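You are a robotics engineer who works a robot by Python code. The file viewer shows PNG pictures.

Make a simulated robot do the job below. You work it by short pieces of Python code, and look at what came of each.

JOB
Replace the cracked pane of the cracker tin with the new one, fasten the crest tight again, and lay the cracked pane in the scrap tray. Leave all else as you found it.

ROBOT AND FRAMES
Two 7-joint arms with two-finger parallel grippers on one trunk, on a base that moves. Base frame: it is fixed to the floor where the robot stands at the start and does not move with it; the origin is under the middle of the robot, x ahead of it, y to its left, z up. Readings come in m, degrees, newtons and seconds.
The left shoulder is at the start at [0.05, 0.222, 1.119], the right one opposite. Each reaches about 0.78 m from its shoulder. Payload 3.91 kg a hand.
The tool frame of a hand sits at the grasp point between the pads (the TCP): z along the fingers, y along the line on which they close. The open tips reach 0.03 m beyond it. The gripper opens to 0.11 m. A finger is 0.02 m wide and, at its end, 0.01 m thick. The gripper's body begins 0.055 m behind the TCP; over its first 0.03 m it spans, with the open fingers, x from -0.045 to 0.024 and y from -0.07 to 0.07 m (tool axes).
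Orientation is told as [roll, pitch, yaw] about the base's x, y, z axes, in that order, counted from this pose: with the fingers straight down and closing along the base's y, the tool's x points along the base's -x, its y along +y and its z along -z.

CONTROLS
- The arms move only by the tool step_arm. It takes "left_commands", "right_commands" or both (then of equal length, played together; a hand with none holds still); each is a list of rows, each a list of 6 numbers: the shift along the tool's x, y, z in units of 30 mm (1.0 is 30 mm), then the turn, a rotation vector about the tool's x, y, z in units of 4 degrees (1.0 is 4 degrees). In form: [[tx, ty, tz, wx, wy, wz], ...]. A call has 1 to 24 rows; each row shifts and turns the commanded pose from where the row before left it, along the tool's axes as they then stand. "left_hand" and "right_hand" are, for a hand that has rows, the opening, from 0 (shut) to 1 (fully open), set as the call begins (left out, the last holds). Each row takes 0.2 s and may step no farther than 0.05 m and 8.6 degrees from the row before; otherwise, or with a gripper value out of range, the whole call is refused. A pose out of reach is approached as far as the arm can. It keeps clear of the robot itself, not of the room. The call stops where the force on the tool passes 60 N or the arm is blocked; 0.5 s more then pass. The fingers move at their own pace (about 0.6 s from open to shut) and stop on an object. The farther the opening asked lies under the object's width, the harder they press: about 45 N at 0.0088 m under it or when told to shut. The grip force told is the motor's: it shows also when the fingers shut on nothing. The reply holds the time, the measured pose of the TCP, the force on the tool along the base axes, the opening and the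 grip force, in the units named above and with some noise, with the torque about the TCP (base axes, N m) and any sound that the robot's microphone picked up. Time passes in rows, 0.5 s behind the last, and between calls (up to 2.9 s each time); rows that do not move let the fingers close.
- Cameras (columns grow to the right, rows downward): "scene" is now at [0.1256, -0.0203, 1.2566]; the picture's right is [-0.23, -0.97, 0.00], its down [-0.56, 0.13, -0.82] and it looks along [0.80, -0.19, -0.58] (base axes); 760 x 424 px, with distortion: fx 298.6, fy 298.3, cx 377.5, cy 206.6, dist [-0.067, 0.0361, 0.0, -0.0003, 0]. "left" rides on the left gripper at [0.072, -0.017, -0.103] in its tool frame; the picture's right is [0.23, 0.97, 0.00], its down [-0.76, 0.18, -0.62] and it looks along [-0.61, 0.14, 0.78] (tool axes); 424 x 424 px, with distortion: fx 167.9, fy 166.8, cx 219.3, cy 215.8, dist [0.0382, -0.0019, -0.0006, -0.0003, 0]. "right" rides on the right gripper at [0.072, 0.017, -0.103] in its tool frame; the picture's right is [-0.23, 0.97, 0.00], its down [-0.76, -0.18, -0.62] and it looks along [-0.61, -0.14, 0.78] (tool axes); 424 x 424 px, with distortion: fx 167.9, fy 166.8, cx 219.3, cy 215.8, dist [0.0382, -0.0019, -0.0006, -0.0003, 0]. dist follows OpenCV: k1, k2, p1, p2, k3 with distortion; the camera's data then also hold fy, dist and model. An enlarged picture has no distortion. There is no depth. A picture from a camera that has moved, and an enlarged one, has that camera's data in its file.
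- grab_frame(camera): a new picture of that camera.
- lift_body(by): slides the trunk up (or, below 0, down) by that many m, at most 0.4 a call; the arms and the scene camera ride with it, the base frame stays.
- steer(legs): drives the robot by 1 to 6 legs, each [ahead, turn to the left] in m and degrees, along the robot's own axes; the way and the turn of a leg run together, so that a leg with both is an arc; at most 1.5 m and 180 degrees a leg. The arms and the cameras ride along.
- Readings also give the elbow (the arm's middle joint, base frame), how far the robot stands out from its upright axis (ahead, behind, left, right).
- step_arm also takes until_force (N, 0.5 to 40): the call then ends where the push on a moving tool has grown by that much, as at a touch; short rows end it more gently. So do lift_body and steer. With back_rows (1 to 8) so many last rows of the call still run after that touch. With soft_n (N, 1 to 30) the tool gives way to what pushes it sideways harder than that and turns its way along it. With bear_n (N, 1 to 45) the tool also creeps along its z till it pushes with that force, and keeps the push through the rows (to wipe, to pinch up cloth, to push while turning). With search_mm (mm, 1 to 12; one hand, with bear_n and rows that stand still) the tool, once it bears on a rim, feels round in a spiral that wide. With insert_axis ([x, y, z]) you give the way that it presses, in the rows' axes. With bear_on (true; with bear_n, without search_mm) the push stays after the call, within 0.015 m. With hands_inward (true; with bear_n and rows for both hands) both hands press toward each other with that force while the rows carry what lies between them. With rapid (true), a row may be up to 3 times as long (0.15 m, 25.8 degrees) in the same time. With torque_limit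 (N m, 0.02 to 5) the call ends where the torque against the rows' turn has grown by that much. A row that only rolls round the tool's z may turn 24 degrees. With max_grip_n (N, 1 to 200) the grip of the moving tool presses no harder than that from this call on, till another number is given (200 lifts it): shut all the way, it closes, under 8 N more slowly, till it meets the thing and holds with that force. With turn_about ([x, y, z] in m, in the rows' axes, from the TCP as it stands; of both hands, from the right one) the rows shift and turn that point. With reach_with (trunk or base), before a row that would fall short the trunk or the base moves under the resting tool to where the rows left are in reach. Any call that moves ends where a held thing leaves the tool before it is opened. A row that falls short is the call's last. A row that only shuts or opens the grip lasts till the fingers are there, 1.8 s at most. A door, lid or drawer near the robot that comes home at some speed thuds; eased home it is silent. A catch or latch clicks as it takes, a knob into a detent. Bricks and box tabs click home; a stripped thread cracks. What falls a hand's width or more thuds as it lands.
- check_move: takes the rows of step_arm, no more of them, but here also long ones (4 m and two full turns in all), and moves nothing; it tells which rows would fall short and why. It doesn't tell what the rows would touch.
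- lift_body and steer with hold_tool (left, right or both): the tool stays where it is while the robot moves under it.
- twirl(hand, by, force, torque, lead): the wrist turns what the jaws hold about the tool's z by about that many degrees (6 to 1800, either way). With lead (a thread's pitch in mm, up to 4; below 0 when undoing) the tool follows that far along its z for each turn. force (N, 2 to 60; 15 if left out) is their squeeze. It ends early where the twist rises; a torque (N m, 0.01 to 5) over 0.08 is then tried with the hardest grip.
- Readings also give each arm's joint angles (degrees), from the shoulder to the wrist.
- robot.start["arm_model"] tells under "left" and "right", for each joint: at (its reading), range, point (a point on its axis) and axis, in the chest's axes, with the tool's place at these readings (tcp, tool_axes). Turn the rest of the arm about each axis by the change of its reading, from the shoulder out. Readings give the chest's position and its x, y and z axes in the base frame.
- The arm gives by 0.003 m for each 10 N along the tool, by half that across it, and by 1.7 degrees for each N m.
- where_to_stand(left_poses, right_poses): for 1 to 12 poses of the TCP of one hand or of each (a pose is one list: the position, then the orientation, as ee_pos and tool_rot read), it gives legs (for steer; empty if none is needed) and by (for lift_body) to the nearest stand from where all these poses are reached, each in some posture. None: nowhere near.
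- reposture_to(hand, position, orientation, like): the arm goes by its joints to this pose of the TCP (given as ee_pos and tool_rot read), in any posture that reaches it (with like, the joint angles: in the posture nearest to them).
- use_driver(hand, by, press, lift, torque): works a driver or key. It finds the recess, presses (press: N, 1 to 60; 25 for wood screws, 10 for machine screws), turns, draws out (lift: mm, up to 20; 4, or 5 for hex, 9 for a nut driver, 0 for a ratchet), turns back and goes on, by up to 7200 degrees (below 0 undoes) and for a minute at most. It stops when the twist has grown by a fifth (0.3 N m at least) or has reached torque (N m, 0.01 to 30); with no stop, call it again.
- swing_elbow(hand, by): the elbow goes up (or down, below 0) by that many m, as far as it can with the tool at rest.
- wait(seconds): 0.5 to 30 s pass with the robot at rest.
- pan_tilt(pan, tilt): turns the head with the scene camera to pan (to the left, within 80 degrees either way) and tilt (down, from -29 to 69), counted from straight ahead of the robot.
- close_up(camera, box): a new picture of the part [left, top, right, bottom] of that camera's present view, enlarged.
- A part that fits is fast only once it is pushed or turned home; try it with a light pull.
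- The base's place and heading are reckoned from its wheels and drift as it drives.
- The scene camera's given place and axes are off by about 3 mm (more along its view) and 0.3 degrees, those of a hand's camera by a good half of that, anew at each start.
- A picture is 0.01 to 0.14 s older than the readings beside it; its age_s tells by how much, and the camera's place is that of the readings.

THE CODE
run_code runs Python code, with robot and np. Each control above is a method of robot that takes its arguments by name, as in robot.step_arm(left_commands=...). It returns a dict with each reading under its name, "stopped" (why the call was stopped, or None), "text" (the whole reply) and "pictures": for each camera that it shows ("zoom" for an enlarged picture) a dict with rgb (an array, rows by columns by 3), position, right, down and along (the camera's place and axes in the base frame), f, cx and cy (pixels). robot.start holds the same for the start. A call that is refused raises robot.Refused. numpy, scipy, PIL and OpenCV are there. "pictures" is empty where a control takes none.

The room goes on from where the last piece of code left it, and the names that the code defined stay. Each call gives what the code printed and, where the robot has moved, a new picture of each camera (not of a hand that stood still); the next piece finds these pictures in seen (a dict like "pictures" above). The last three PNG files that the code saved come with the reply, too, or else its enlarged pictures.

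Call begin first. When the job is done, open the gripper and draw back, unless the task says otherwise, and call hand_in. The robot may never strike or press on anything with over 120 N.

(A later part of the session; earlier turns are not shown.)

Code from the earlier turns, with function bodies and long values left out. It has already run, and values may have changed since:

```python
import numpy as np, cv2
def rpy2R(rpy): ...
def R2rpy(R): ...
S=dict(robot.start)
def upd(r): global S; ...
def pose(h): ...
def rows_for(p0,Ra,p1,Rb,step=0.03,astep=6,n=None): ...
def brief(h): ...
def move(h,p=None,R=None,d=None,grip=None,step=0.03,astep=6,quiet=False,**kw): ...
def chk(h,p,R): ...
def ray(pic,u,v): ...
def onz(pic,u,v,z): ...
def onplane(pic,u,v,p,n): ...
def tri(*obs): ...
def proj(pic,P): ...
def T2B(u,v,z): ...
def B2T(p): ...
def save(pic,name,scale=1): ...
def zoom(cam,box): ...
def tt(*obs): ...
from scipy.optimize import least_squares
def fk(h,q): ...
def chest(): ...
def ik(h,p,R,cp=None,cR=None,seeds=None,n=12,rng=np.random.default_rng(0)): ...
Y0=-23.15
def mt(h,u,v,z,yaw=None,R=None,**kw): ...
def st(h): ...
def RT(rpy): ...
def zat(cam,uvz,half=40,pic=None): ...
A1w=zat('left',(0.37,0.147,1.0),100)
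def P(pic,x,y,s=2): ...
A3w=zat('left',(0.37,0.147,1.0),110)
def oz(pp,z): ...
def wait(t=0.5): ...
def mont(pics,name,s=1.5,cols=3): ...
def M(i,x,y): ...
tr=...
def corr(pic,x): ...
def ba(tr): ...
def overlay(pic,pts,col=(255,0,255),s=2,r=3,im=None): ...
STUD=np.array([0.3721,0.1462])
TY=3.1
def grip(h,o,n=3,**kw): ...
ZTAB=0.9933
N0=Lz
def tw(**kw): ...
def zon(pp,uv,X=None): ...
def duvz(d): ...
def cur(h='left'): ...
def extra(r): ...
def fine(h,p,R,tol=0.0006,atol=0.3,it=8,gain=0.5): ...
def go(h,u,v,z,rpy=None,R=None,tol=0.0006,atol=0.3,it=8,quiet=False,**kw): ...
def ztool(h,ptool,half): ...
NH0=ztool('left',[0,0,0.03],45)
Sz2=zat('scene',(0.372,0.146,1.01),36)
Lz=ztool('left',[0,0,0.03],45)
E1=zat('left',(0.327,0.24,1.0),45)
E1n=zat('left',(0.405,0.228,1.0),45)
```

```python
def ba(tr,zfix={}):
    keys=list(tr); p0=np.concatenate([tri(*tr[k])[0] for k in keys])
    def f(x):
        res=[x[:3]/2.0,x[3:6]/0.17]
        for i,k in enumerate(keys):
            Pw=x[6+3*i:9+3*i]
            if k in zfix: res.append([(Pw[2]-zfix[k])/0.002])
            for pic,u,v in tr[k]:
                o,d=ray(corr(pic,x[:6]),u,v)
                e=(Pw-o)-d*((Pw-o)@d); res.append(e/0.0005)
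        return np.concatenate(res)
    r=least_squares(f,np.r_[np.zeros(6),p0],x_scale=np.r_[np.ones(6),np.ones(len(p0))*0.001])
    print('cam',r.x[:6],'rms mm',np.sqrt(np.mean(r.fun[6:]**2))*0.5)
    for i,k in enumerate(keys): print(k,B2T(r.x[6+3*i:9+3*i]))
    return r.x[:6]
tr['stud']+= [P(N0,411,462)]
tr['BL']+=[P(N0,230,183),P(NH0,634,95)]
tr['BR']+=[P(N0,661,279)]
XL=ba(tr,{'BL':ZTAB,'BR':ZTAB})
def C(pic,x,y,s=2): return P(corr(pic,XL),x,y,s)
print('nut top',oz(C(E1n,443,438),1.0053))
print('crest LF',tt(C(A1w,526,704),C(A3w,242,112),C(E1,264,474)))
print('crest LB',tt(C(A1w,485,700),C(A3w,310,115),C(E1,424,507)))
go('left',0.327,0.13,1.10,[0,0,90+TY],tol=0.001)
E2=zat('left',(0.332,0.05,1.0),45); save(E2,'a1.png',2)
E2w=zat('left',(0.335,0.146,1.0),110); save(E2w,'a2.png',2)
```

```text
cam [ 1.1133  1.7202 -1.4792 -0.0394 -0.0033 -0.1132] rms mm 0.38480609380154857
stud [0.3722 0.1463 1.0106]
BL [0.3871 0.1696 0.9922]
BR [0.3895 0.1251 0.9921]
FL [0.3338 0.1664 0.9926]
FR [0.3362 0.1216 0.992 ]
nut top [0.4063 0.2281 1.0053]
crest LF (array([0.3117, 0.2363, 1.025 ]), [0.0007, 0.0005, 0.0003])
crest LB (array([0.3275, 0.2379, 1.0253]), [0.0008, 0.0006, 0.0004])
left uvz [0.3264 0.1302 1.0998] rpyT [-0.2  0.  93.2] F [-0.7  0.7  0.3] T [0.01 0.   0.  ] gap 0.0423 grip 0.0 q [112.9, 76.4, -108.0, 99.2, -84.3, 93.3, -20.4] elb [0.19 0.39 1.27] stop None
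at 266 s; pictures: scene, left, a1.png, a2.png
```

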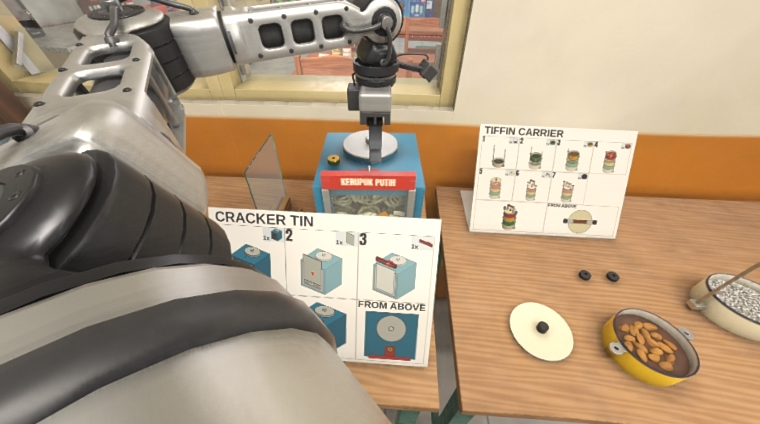

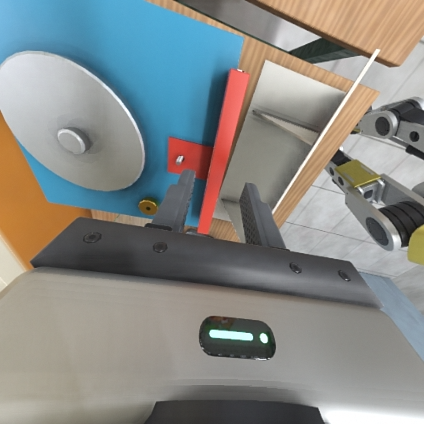

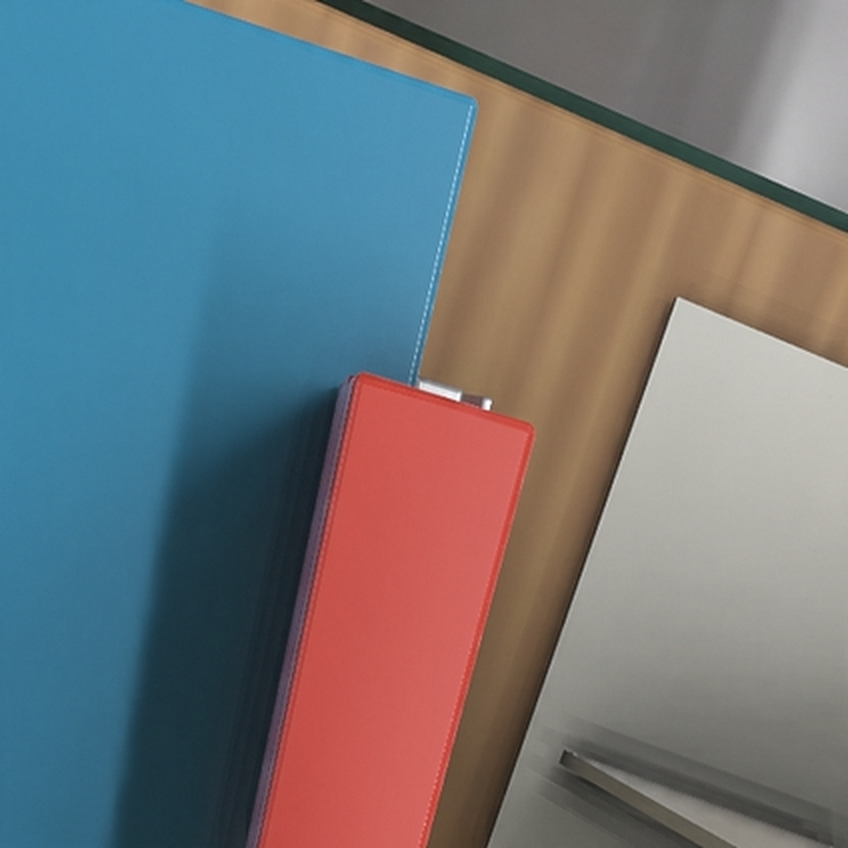

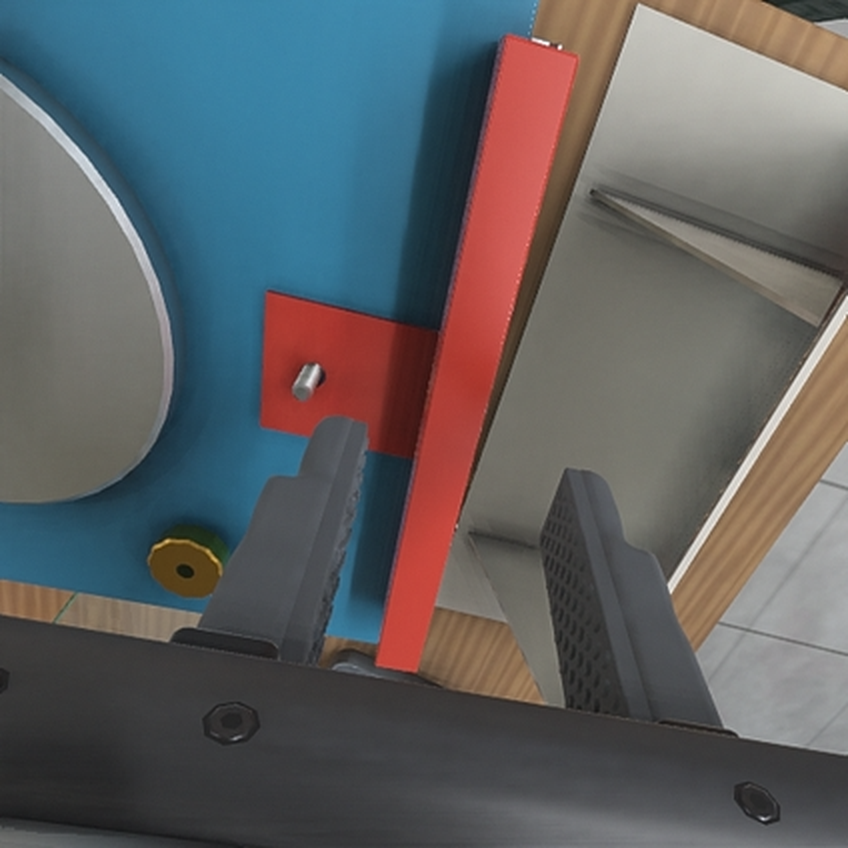

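```python
zc=1.0258
RB=oz(C(E2,355,373),zc);RF=oz(C(E2,537,425),zc);LB=oz(C(E2w,376,665),zc);LF=oz(C(E2w,417,671),zc)
print(RB,RF,LB,LF)
LB1=oz(C(E1,425,506),zc);LF1=oz(C(E1,263,472),zc);print(LB1,LF1)
print(tt(C(E2w,376,665),C(E1,425,506)),tt(C(E2w,417,671),C(E1,263,472)))
mR=(RB+RF)/2;mL=(LB+LF)/2;mL1=(LB1+LF1)/2
print('yaw',np.degrees(np.arctan2(mR[0]-mL[0],mL[1]-mR[1])),np.degrees(np.arctan2(mR[0]-mL1[0],mL1[1]-mR[1])),(mR+mL)/2,(mR+mL1)/2)
print('tin FR',oz(C(E2,478,99),0.990),'FL',oz(C(E1,404,178),0.990))
print('stud',oz(C(E2w,300,394),1.0106), 'nut',oz(C(E2w,185,571),1.0053))
print('lid',[oz(C(E2w,*q),1.008) for q in [(176,370),(0,503),(0,58)]])
```

```text
[0.3395 0.0502 1.0258] [0.3232 0.049  1.0258] [0.3282 0.2383 1.0258] [0.3124 0.2369 1.0258]
[0.328  0.2379 1.0258] [0.3118 0.2367 1.0258]
(array([0.3281, 0.238 , 1.0261]), [0.0002, 0.0002]) (array([0.3121, 0.2367, 1.026 ]), [0.0003, 0.0003])
yaw 3.3567448856637387 3.4880968842633977 [0.3258 0.1436 1.0258] [0.3256 0.1435 1.0258]
tin FR [0.3335 0.0265 0.99  ] FL [0.3192 0.2598 0.99  ]
stud [0.3727 0.1466 1.0106] nut [0.4061 0.2306 1.0053]
lid [array([0.4102, 0.151 , 1.008 ]), array([0.4682, 0.2166, 1.008 ]), array([0.4515, 0.0869, 1.008 ])]
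at 266 s; pictures: none, as the robot has not moved
```

```python
TY=3.4; CR=np.array([0.3258,0.1436])
go('left',*CR,1.075,[0,0,90+TY],grip=0.034/0.11)
r=move('left',p=T2B(*CR,1.033),step=0.005,until_force=5,quiet=True)
go('left',*CR,1.033,[0,0,90+TY],tol=0.0004,atol=0.2,it=12)
G0=ztool('left',[0,0,0.03],90); save(G0,'a1.png',2)
grip('left',0.0,n=6,max_grip_n=35); wait(1); st('left')
CREST_GRIP=pose('left')
G1=ztool('left',[0,0,0.03],90); save(G1,'a2.png',2)
```

```text
left uvz [0.3257 0.144  1.0748] rpyT [ 0.2 -0.1 93.6] F [-1.2  0.2  0.2] T [ 0.03 -0.01 -0.02] gap 0.0341 grip 0.1 q [110.3, 79.0, -108.9, 100.3, -85.9, 90.5, -21.5] elb [0.19 0.39 1.26] stop None
left uvz [0.326  0.1446 1.0332] rpyT [ 0.   0.  93.4] F [-0.5 -0.  -0.1] T [-0.03 -0.02 -0.01] gap 0.0341 grip 0.0 q [104.9, 79.3, -110.6, 100.6, -88.3, 83.7, -21.5] elb [0.19 0.39 1.26] stop None
left uvz [0.326  0.1445 1.0332] rpyT [ 0.   0.  93.4] F [-0.3 -0.   0. ] T [ 0.02 -0.01  0.03] gap 0.0159 grip 28.2 q [104.9, 79.3, -110.6, 100.6, -88.3, 83.6, -21.5] elb [0.19 0.39 1.26] stop None
at 280 s; pictures: scene, left, a1.png, a2.png
```

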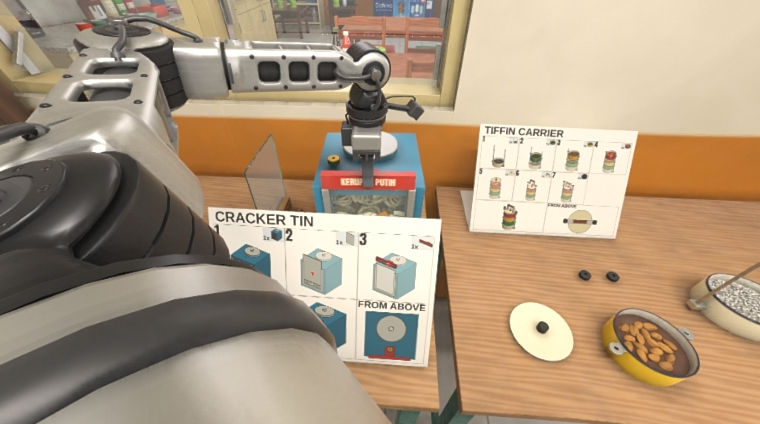

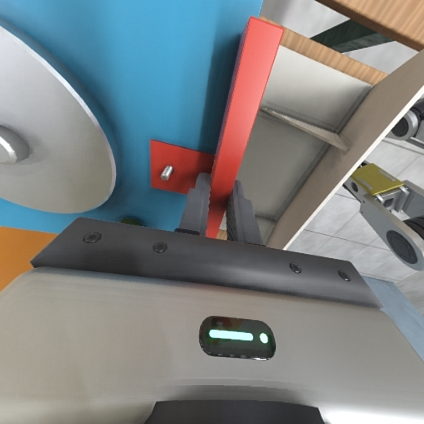

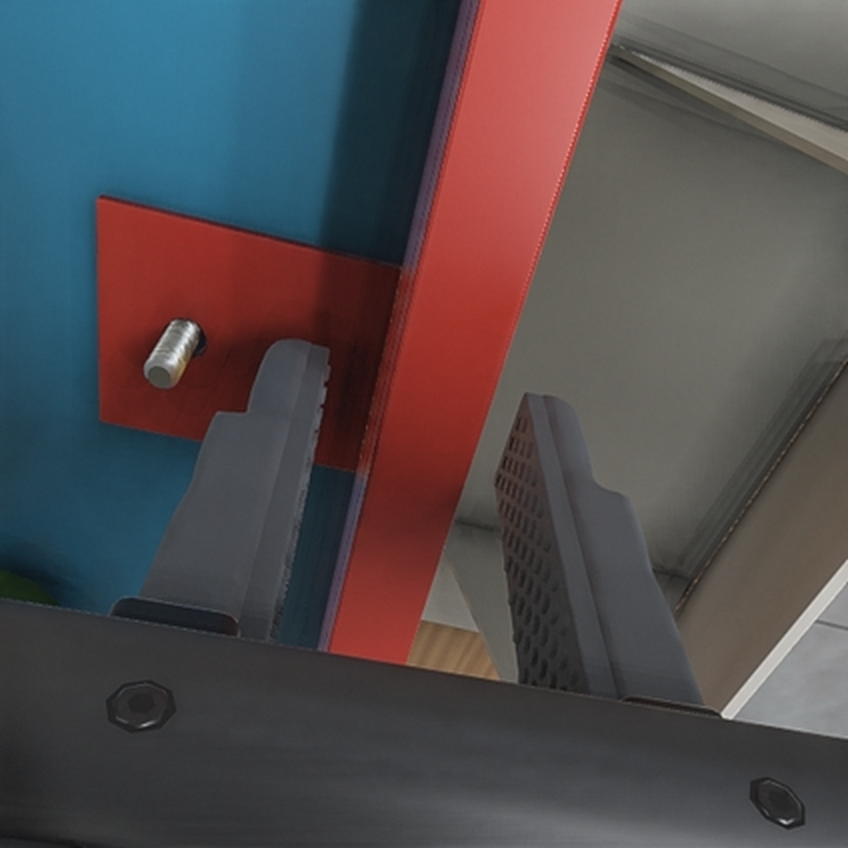

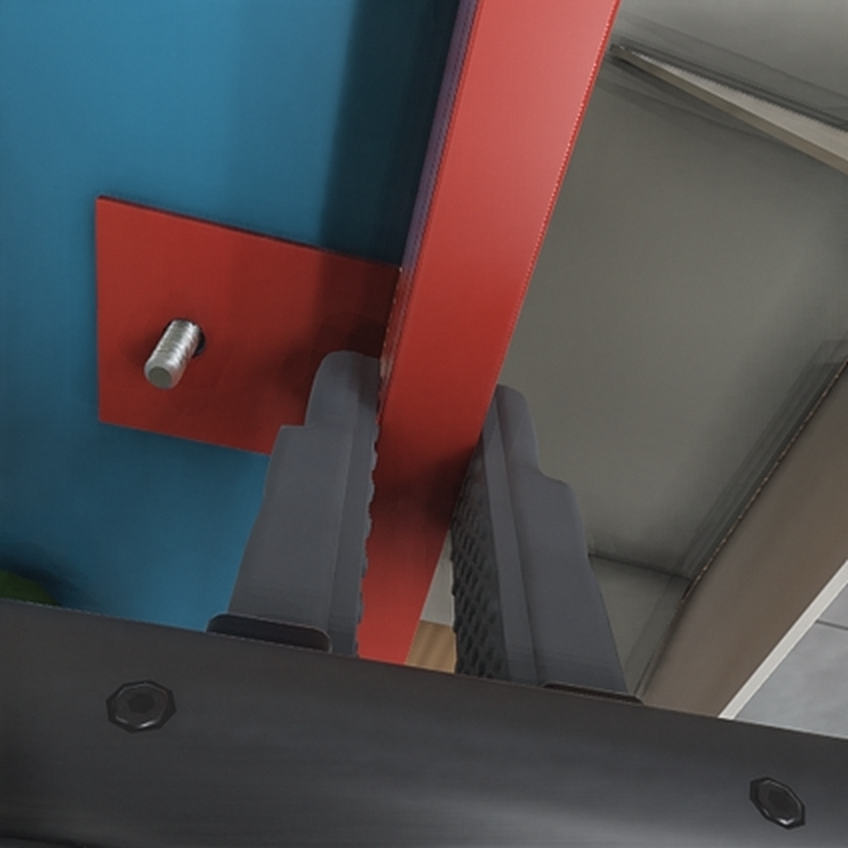

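```python
G1full=robot.grab_frame(camera='left')['pictures']['left']
G1end=ztool('left',[0.09,0,0.01],40)
r=move('left',d=[0,0,0.05],step=0.003,until_force=8,quiet=True); st('left')
wait(1); print(S['left_mean force'])
G2=ztool('left',[0,0,0.03],90); save(G2,'a2.png',2)
Sz2=zat('scene',(0.34,0.146,1.02),40); save(Sz2,'a1.png',1.5)
```

```text
left uvz [0.3258 0.144  1.083 ] rpyT [ 0.   0.  93.4] F [-0.1  0.8 -1.4] T [ 0.   -0.01  0.05] gap 0.0159 grip 27.4 q [109.0, 79.4, -106.0, 100.5, -86.1, 92.0, -21.5] elb [0.19 0.4  1.26] stop None
[0.05, 0.0, -0.99]
at 284 s; pictures: scene, left, a2.png, a1.png
```

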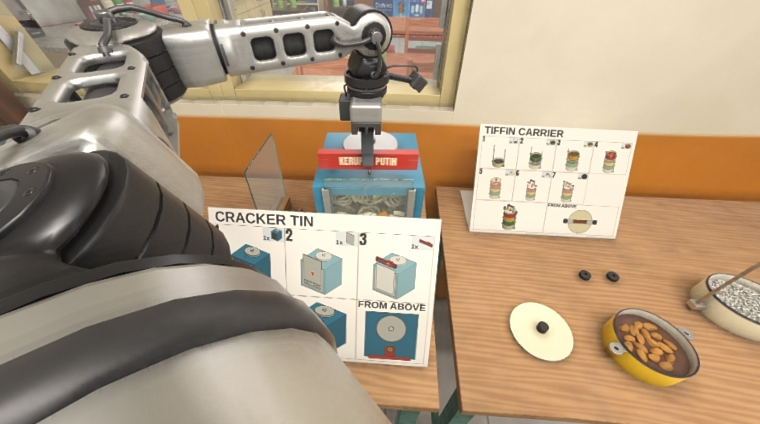

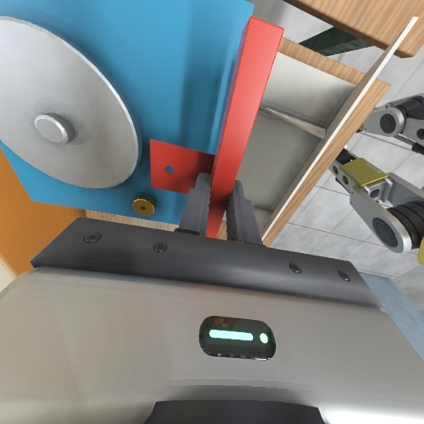

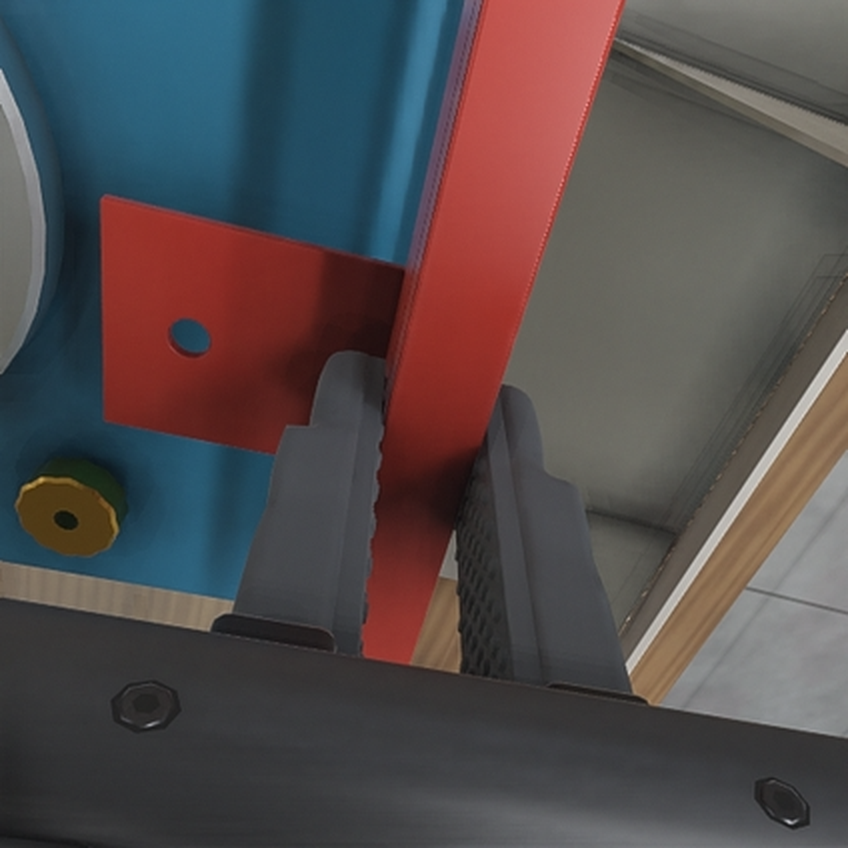

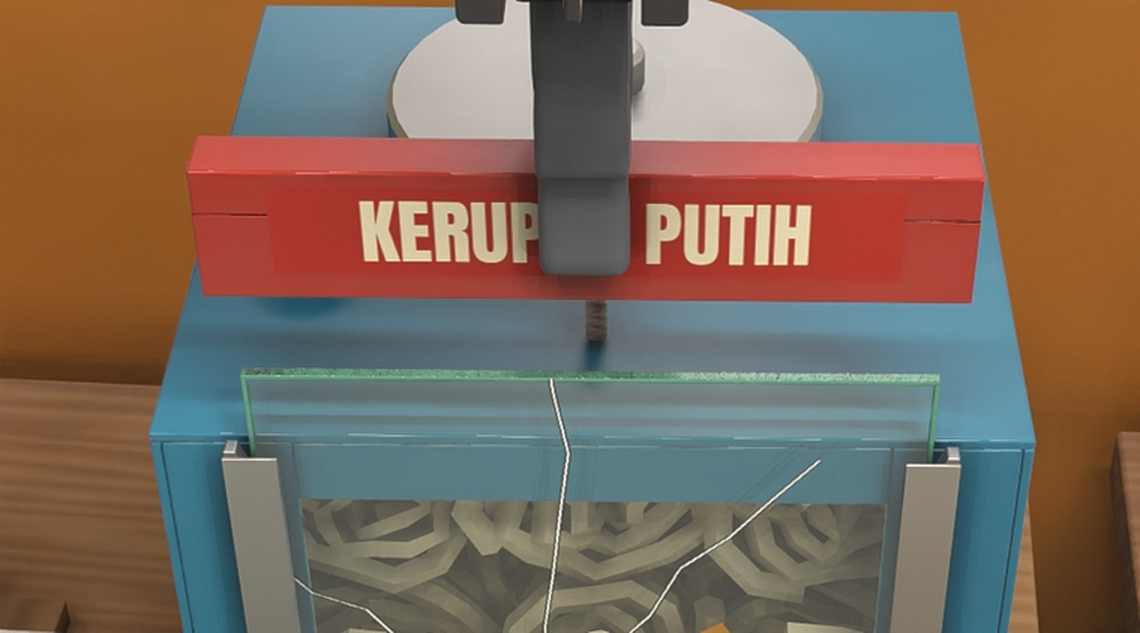

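```python
TO=np.array([0.3264,0.1432])
def ab(a,b):
    c,s=np.cos(np.radians(TY)),np.sin(np.radians(TY))
    return TO+np.array([c*a-s*b,s*a+c*b])
def toab(p):
    c,s=np.cos(np.radians(TY)),np.sin(np.radians(TY)); d=np.array(p[:2])-TO
    return np.array([c*d[0]+s*d[1],-s*d[0]+c*d[1],p[2]])
SzP=Sz2
move('left',d=[0,0,0.02],quiet=True)
chk('left',T2B(*ab(0.125,-0.096),1.10),RT([0,0,TY]))
go('left',*ab(0.125,-0.096),1.10,[0,0,TY],tol=0.001,step=0.02,astep=5)
go('left',*ab(0.125,-0.096),1.055,[0,0,TY],tol=0.001,step=0.01)
Sz2=zat('scene',(0.44,0.08,1.02),40); save(Sz2,'a1.png',1.5)
```

```text
every row is in reach
left uvz [0.4568 0.0541 1.1003] rpyT [-0.1 -0.   3.6] F [ 0.2 -0.4 -0.8] T [0.01 0.   0.02] gap 0.0159 grip 28.0 q [101.7, 46.0, -105.1, 44.3, -79.6, 91.1, -134.7] elb [0.23 0.23 1.28] stop None
left uvz [0.4565 0.0547 1.0545] rpyT [0.  0.  3.2] F [-0.1  0.8 -1. ] T [-0.    0.01 -0.02] gap 0.0159 grip 28.0 q [96.7, 46.8, -104.9, 45.8, -79.7, 86.0, -134.5] elb [0.23 0.24 1.26] stop None
at 294 s; pictures: scene, left, a1.png
```

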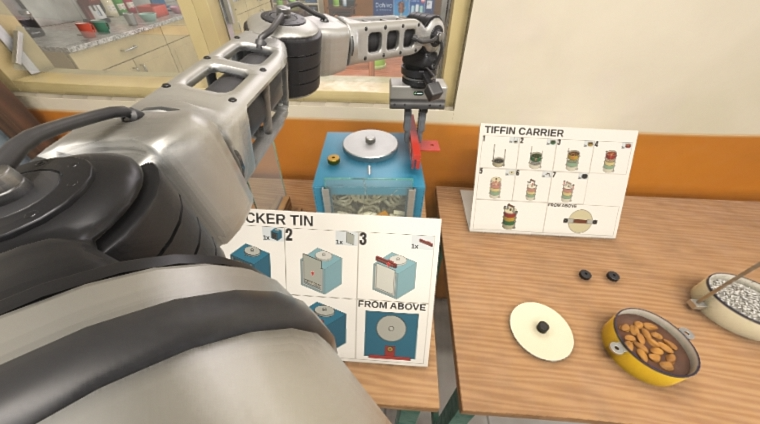

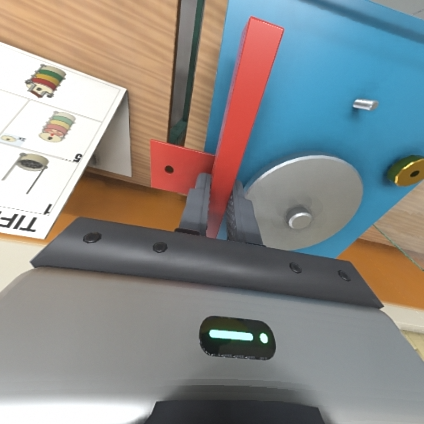

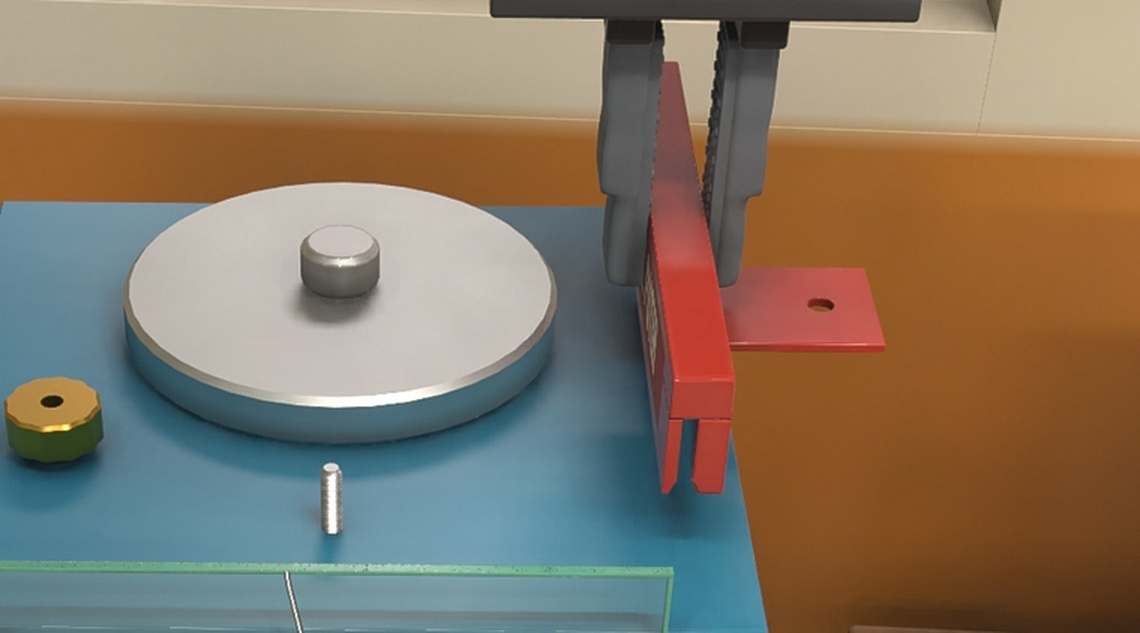

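```python
go('left',*ab(0.125,-0.094),1.042,[0,0,TY],tol=0.0006,step=0.005)
r=move('left',d=[0,0,-0.016],step=0.0015,until_force=3,quiet=True); st('left')
wait(1); print(S['left_mean force']); st('left')
Sz2=zat('scene',(0.44,0.08,1.02),40); save(Sz2,'a1.png',1.5)
```

```text
left uvz [0.4564 0.057  1.0422] rpyT [-0.1 -0.   3.6] F [ 0.1 -0.8 -0.7] T [ 0.02 -0.    0.  ] gap 0.0159 grip 28.4 q [95.3, 47.4, -104.8, 46.3, -79.8, 84.6, -134.0] elb [0.23 0.24 1.26] stop None
{'stopped in row 9 (left hand)': "the force on the tool changed by as much as was asked; the commanded pose now lies on the row's line, as far along as the tool got"}
left uvz [0.4568 0.0577 1.0328] rpyT [0.  0.  3.5] F [ 0.5  0.2 -0.6] T [-0.01  0.06 -0.01] gap 0.0159 grip 28.5 q [94.2, 47.2, -104.7, 45.9, -79.8, 83.6, -134.3] elb [0.23 0.23 1.25] stop stopped in row 9 (left hand): the force on the tool changed by as much as was asked; the commanded pose now lies on the row's line, as far along as the tool got
[0.01, -0.03, -0.79]
left uvz [0.4569 0.0578 1.0346] rpyT [-0.1 -0.   3.6] F [ 0.6  0.3 -1.4] T [-0.02 -0.03  0.  ] gap 0.0159 grip 28.5 q [94.2, 47.2, -104.7, 46.0, -79.8, 83.7, -134.2] elb [0.23 0.23 1.25] stop None
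at 301 s; pictures: scene, left, a1.png
```

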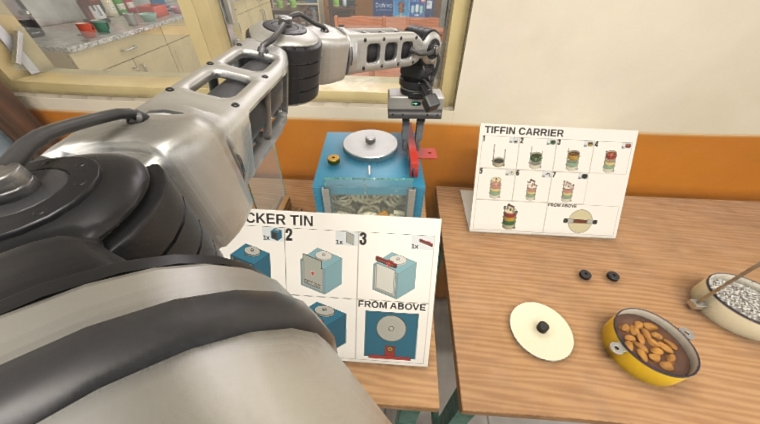

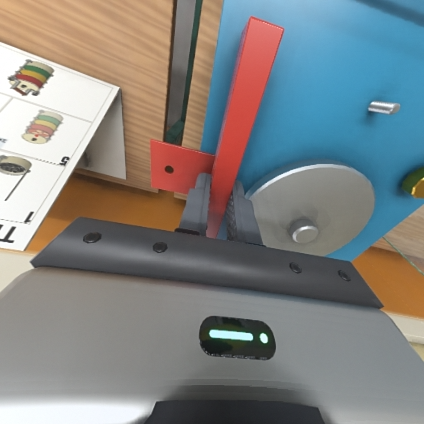

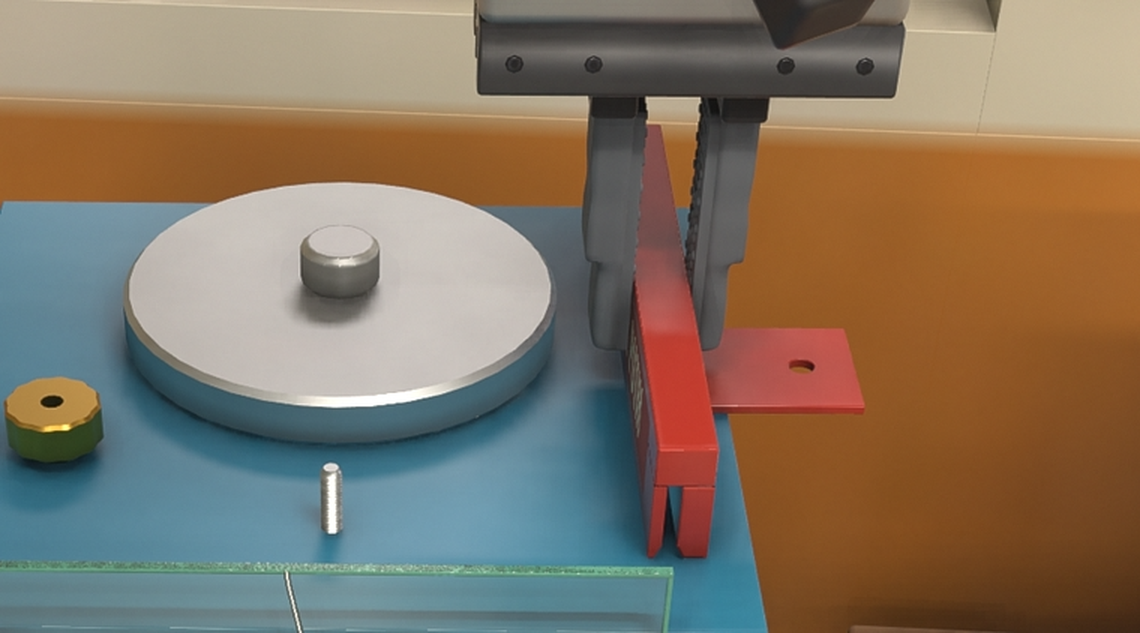

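```python
move('left',d=[0,0,-0.0012],quiet=True); wait(1); st('left'); print(S['left_mean force'])
CREST_DOWN=pose('left')
grip('left',0.026/0.11,n=4); wait(1); st('left'); print(S['left_mean force'])
Sz2=zat('scene',(0.44,0.08,1.02),40); save(Sz2,'a1.png',1.5)
```

```text
left uvz [0.4562 0.0587 1.0337] rpyT [-0.   0.1  3.5] F [1.3 0.2 2.3] T [ 0.04  0.28 -0.05] gap 0.0159 grip 28.5 q [94.1, 47.2, -104.7, 45.9, -79.8, 83.6, -134.3] elb [0.23 0.23 1.25] stop None
[0.43, -0.18, 0.66]
left uvz [0.4563 0.0584 1.0342] rpyT [-0.1 -0.1  3.5] F [-0.1 -0.2  0. ] T [ 0.01 -0.05 -0.01] gap 0.0259 grip 0.1 q [94.1, 47.1, -104.6, 45.7, -79.8, 83.7, -134.6] elb [0.23 0.23 1.25] stop None
[0.04, 0.29, -0.22]
at 305 s; pictures: scene, left, a1.png
```

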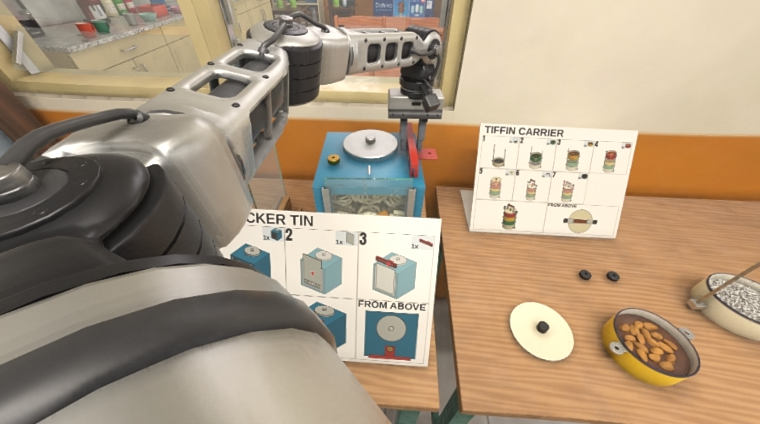

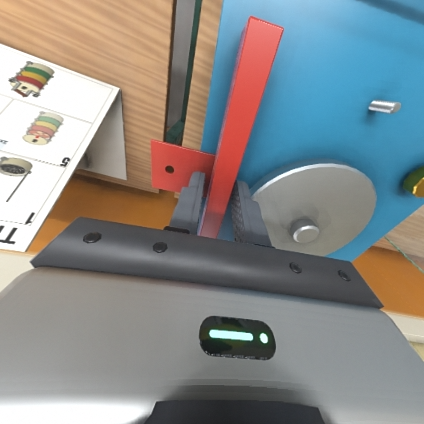

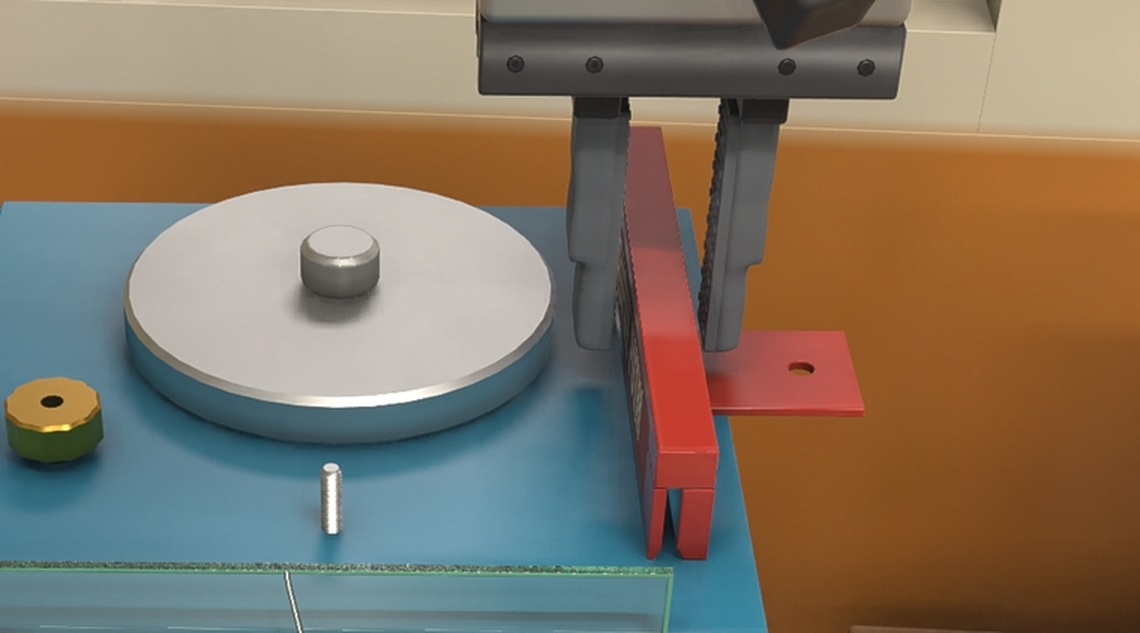

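```python
CD0=ztool('left',[0,0,0.03],90)
move('left',d=[0,0,0.06],step=0.008,quiet=True)
go('left',*ab(-0.003,-0.02),1.095,[0,0,90+TY],tol=0.001)
PR=zat('left',(*ab(-0.003,-0.09),1.0),36); save(PR,'a1.png',2)
go('left',*ab(-0.003,0.02),1.095,[0,0,270+TY],tol=0.001)
PL=zat('left',(*ab(-0.003,0.09),1.0),36); save(PL,'a2.png',2)
SzP2=zat('scene',(*ab(0,0),0.99),36); save(SzP2,'a3.png',1.5)
```

```text
left uvz [0.3245 0.1233 1.0941] rpyT [-0.2  0.  93.4] F [ 0.2 -0.5  0.3] T [-0.03  0.03 -0.04] gap 0.0259 grip 0.1 q [108.7, 75.7, -104.4, 99.1, -85.0, 92.9, -19.2] elb [0.19 0.38 1.27] stop None
left uvz [0.3218 0.1637 1.0945] rpyT [  0.    0.1 -86.4] F [-0.1 -0.8  0.2] T [ 0.01 -0.02  0.02] gap 0.0259 grip 0.1 q [111.9, 82.8, -105.7, 102.2, -86.1, 95.4, 157.4] elb [0.18 0.41 1.26] stop None
at 321 s; pictures: scene, left, a1.png, a2.png, a3.png
```

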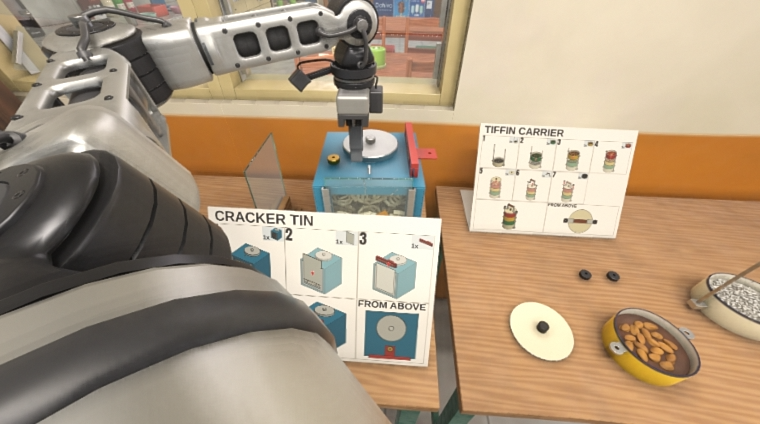

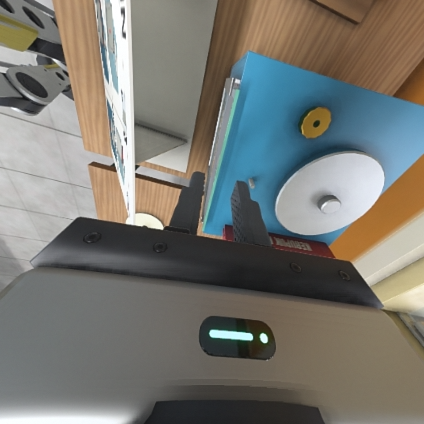

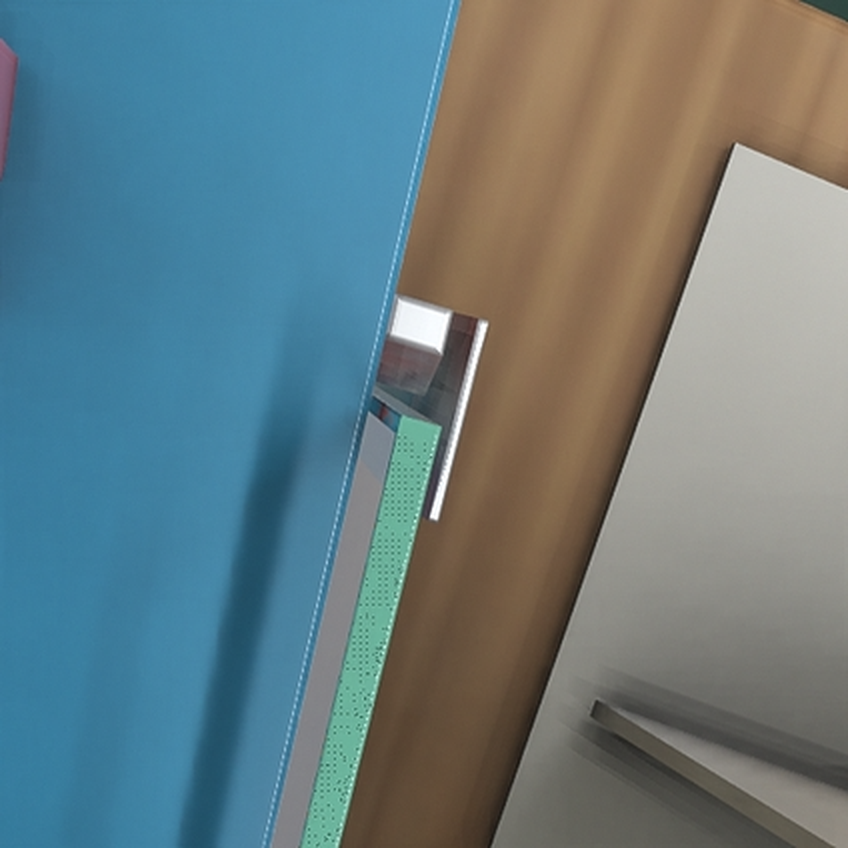

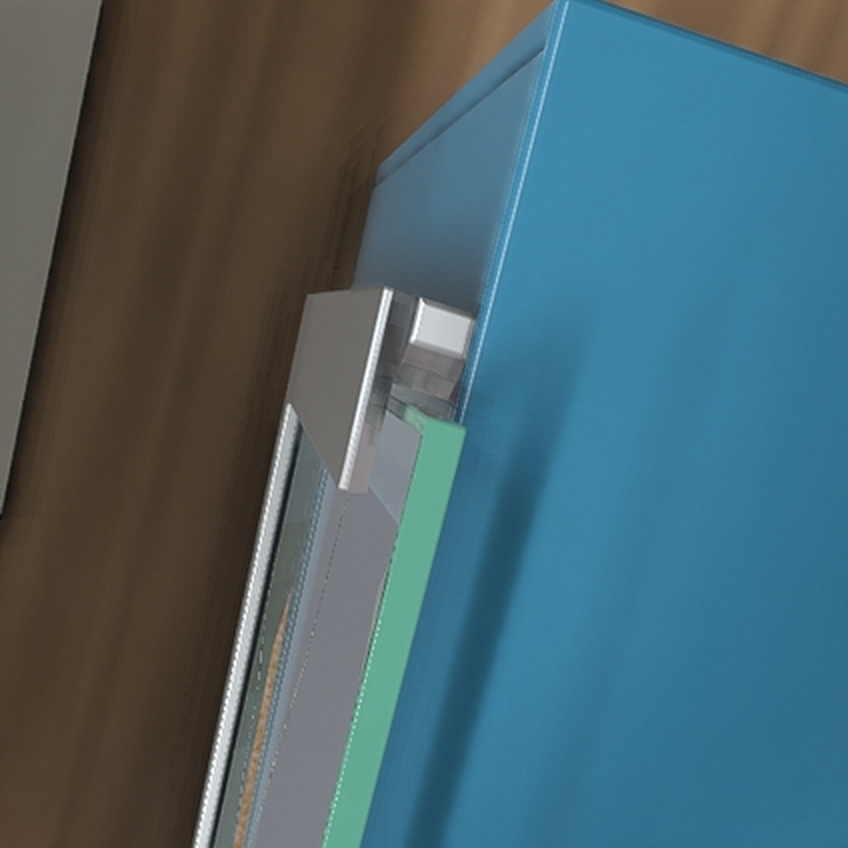

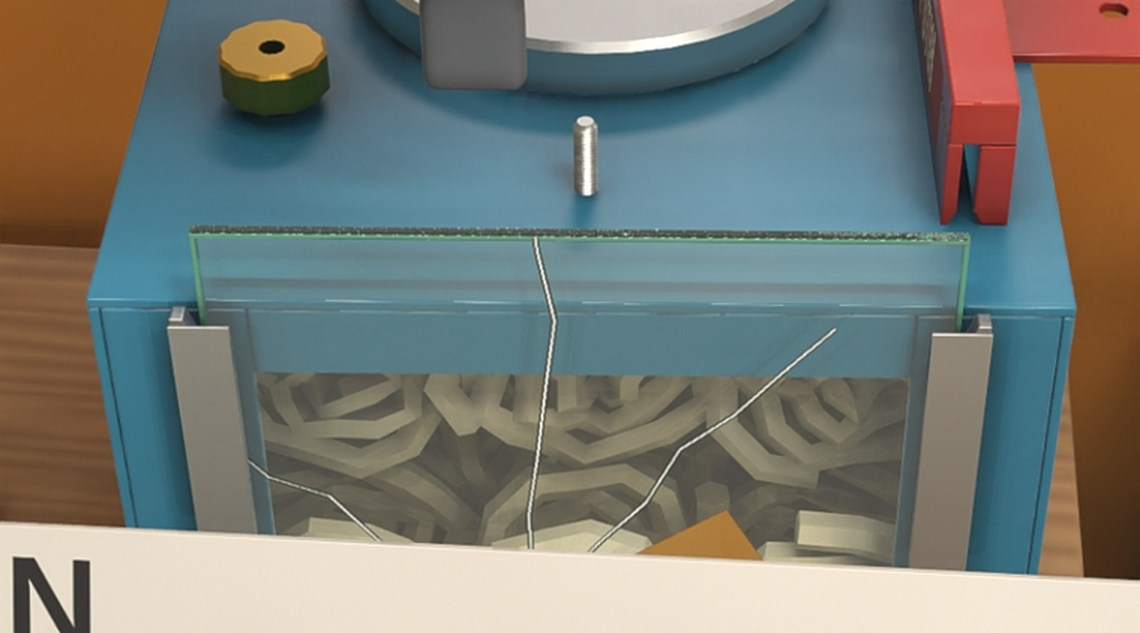

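```python
def oa(pp,z): return toab(oz(pp,z))
def onab(pp,a):
    n=np.array([np.cos(np.radians(Y0+TY)),np.sin(np.radians(Y0+TY)),0])
    return toab(B2T(onplane(*pp,T2B(*ab(a,0),1.0),n)))
# scene camera offset from known points
print('scene stud',zon(P(SzP2,585,121,1.5),STUD,X=0))
for n,q in dict(TL=(191,232),TR=(969,238),tinL=(90,302),tinR=(1075,313),railL=(168,325),railLi=(229,326),railR=(993,335),railRi=(932,334)).items():
    print(n,onab(P(SzP2,*q,1.5),{'T':-0.004,'t':0,'r':-0.008}[n[0]]))
zt=1.011
print('pane R',oa(C(PR,401,415),zt),oa(C(PR,442,427),zt))
print('pane L',oa(C(PL,424,420),zt),oa(C(PL,466,425),zt))
zr=0.988
print('rail R: block',[oa(C(PR,*q),zr) for q in [(398,294),(453,310),(389,335),(444,352)]],'lip',[oa(C(PR,*q),zr) for q in [(478,319),(488,321),(430,519),(438,521)]])
print('rail L: block',[oa(C(PL,*q),zr) for q in [(477,313),(418,297),(467,358),(408,344)]],'lip',[oa(C(PL,*q),zr) for q in [(393,289),(384,287),(348,490),(339,488)]])
print('tin edge',oa(C(PR,461,0),0.99),oa(C(PR,270,847),0.99),oa(C(PL,553,0),0.99),oa(C(PL,456,410),0.99))
```

```text
scene stud [0.3723 0.1438 1.0141]
TL [-0.004   0.0848  1.0179]
TR [-0.004  -0.0895  1.0168]
tinL [0.     0.1115 0.9948]
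tinR [ 0.     -0.1163  0.9924]
railL [-0.008   0.0924  0.9945]
railLi [-0.008   0.0784  0.9942]
railR [-0.008  -0.0966  0.9922]
railRi [-0.008  -0.0826  0.9924]
pane R [-0.0009 -0.0897  1.011 ] [-0.0042 -0.0897  1.011 ]
pane L [-0.0028  0.0898  1.011 ] [0.0004 0.0902 1.011 ]
rail R: block [array([-0.0001, -0.097 ,  0.988 ]), array([-0.0048, -0.097 ,  0.988 ]), array([-0.0001, -0.0942,  0.988 ]), array([-0.0049, -0.0942,  0.988 ])] lip [array([-0.007 , -0.0969,  0.988 ]), array([-0.0079, -0.097 ,  0.988 ]), array([-0.0071, -0.0829,  0.988 ]), array([-0.0078, -0.0829,  0.988 ])]
rail L: block [array([0.0012, 0.0973, 0.988 ]), array([-0.0038,  0.0971,  0.988 ]), array([0.0013, 0.0943, 0.988 ]), array([-0.0037,  0.094 ,  0.988 ])] lip [array([-0.006 ,  0.0972,  0.988 ]), array([-0.0067,  0.0971,  0.988 ]), array([-0.0059,  0.0832,  0.988 ]), array([-0.0067,  0.0832,  0.988 ])]
tin edge [ 0.0003 -0.1149  0.99  ] [ 0.0003 -0.055   0.99  ] [0.0009 0.1165 0.99  ] [0.0013 0.0907 0.99  ]
at 321 s; pictures: none, as the robot has not moved
```

```python
go('left',*ab(-0.002,0.0),1.07,[0,0,90+TY],tol=0.0006,grip=0.02/0.11)
chk('left',T2B(*ab(-0.002,0),1.28),RT([0,0,90+TY]))
r=move('left',p=T2B(*ab(-0.002,0),1.025),step=0.004,until_force=4,quiet=True)
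go('left',*ab(-0.002,0.0),1.024,[0,0,90+TY],tol=0.0005,atol=0.2,it=12)
print(toab(cur()))
H0=ztool('left',[0.03,0,0.03],70); save(H0,'a1.png',2)
```

```text
{'left hand out of reach, approached as far as the arm can': 'row 4 (row 4: joint 7 at its end (1 is at the shoulder); short by 0.001 m and 6.0 degrees)'}
{'left hand out of reach, approached as far as the arm can': 'row 1 (row 1: joint 7 at its end (1 is at the shoulder); short by 0.001 m and 6.0 degrees)'}
far [-0.0055 -0.018  -0.0225]
left uvz [0.3224 0.1618 1.0925] rpyT [ -0.    0.1 -71.1] F [ 0.2 -0.2 -0.3] T [ 0.01  0.03 -0.01] gap 0.0196 grip 0.0 q [115.1, 82.4, -110.0, 102.2, -85.8, 94.2, 172.8] elb [0.17 0.41 1.26] stop None
left hand would fall short: row 1, 2, 3, 4, 5, 6, 7, 8, 9, 10, 11, 12 (row 1: joint 7 at its end (1 is at the shoulder); short by 0.016 m and 14.0 degrees; another posture of the arm reaches the last pose; with reach_with the robot looks for a place from which the rows are in reach)
{'left hand out of reach, approached as far as the arm can': 'row 1 (row 1: joint 3, 7 at its end (1 is at the shoulder); short by 0.002 m and 6.0 degrees)'}
{'left hand out of reach, approached as far as the arm can': 'row 1 (row 1: joint 3, 7 at its end (1 is at the shoulder); short by 0.001 m and 5.0 degrees)'}
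Traceback (most recent call last):
  File "code46", line 5, in <module>
    go('left',*ab(-0.002,0.0),1.024,[0,0,90+TY],tol=0.0005,atol=0.2,it=12)
    ~~^^^^^^^^^^^^^^^^^^^^^^^^^^^^^^^^^^^^^^^^^^^^^^^^^^^^^^^^^^^^^^^^^^^^
  File "code33", line 22, in go
    fine(h,p,R,tol,atol,it)
    ~~~~^^^^^^^^^^^^^^^^^^^
  File "code33", line 12, in fine
    r=upd(robot.step_arm(**{h+'_commands':[[float(x) for x in row],[0]*6]}))
          ~~~~~~~~~~~~~~^^^^^^^^^^^^^^^^^^^^^^^^^^^^^^^^^^^^^^^^^^^^^^^^^^^
Refused: row 1 steps farther than a row can; nothing moved
at 329 s; pictures: scene, left
```

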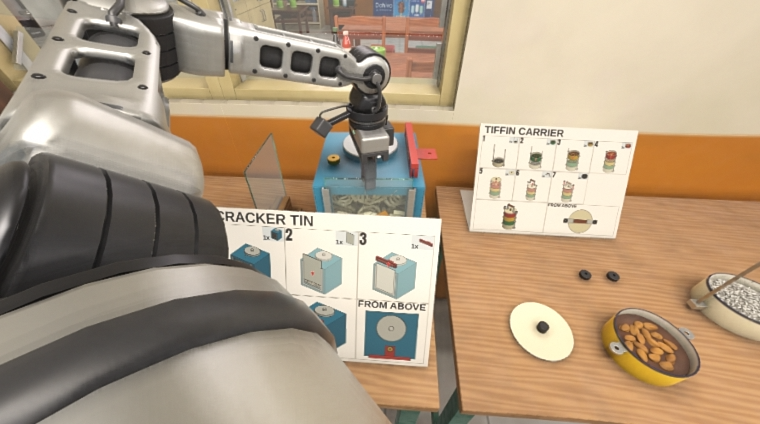

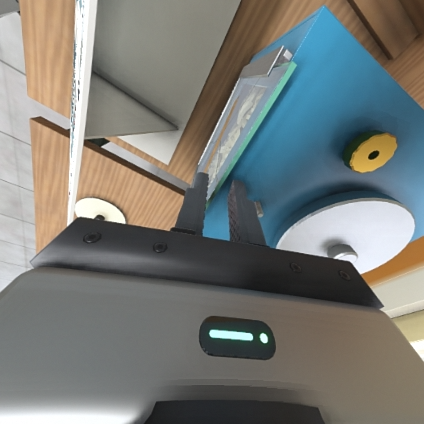

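```python
wait(1); st('left'); print(S['left_mean force'],toab(cur()))
Sz2=zat('scene',(*ab(0,0),0.99),36); save(Sz2,'a1.png',1.5)
def extra(r):
    ks=[k for k in r.keys() if k not in robot.start.keys() and 'joints allow' not in k and k!='stops so far' and 'mean force' not in k]
    if ks: print({k:r[k] for k in ks})
    if any('out of reach' in k for k in ks): raise RuntimeError('out of reach')
r=move('left',d=[0,0,0.06],step=0.005,quiet=True); st('left')
```

```text
left uvz [0.3287 0.1442 1.0266] rpyT [ -0.5   0.  -70.9] F [ 0.7  0.4 -0.1] T [0.   0.02 0.03] gap 0.0196 grip 0.0 q [131.8, 73.8, -145.0, 99.8, -81.2, 74.3, 172.8] elb [0.19 0.38 1.29] stop None
[-0.18, -0.04, -0.08] [0.0023 0.0009 1.0266]
left uvz [0.3293 0.144  1.0858] rpyT [ -0.9   0.1 -70.9] F [ 0.2 -1.1  0. ] T [-0.02  0.01  0.  ] gap 0.0196 grip 0.0 q [134.9, 75.4, -136.7, 99.0, -79.5, 85.9, 172.2] elb [0.18 0.39 1.3 ] stop None
at 332 s; pictures: scene, left, a1.png
```

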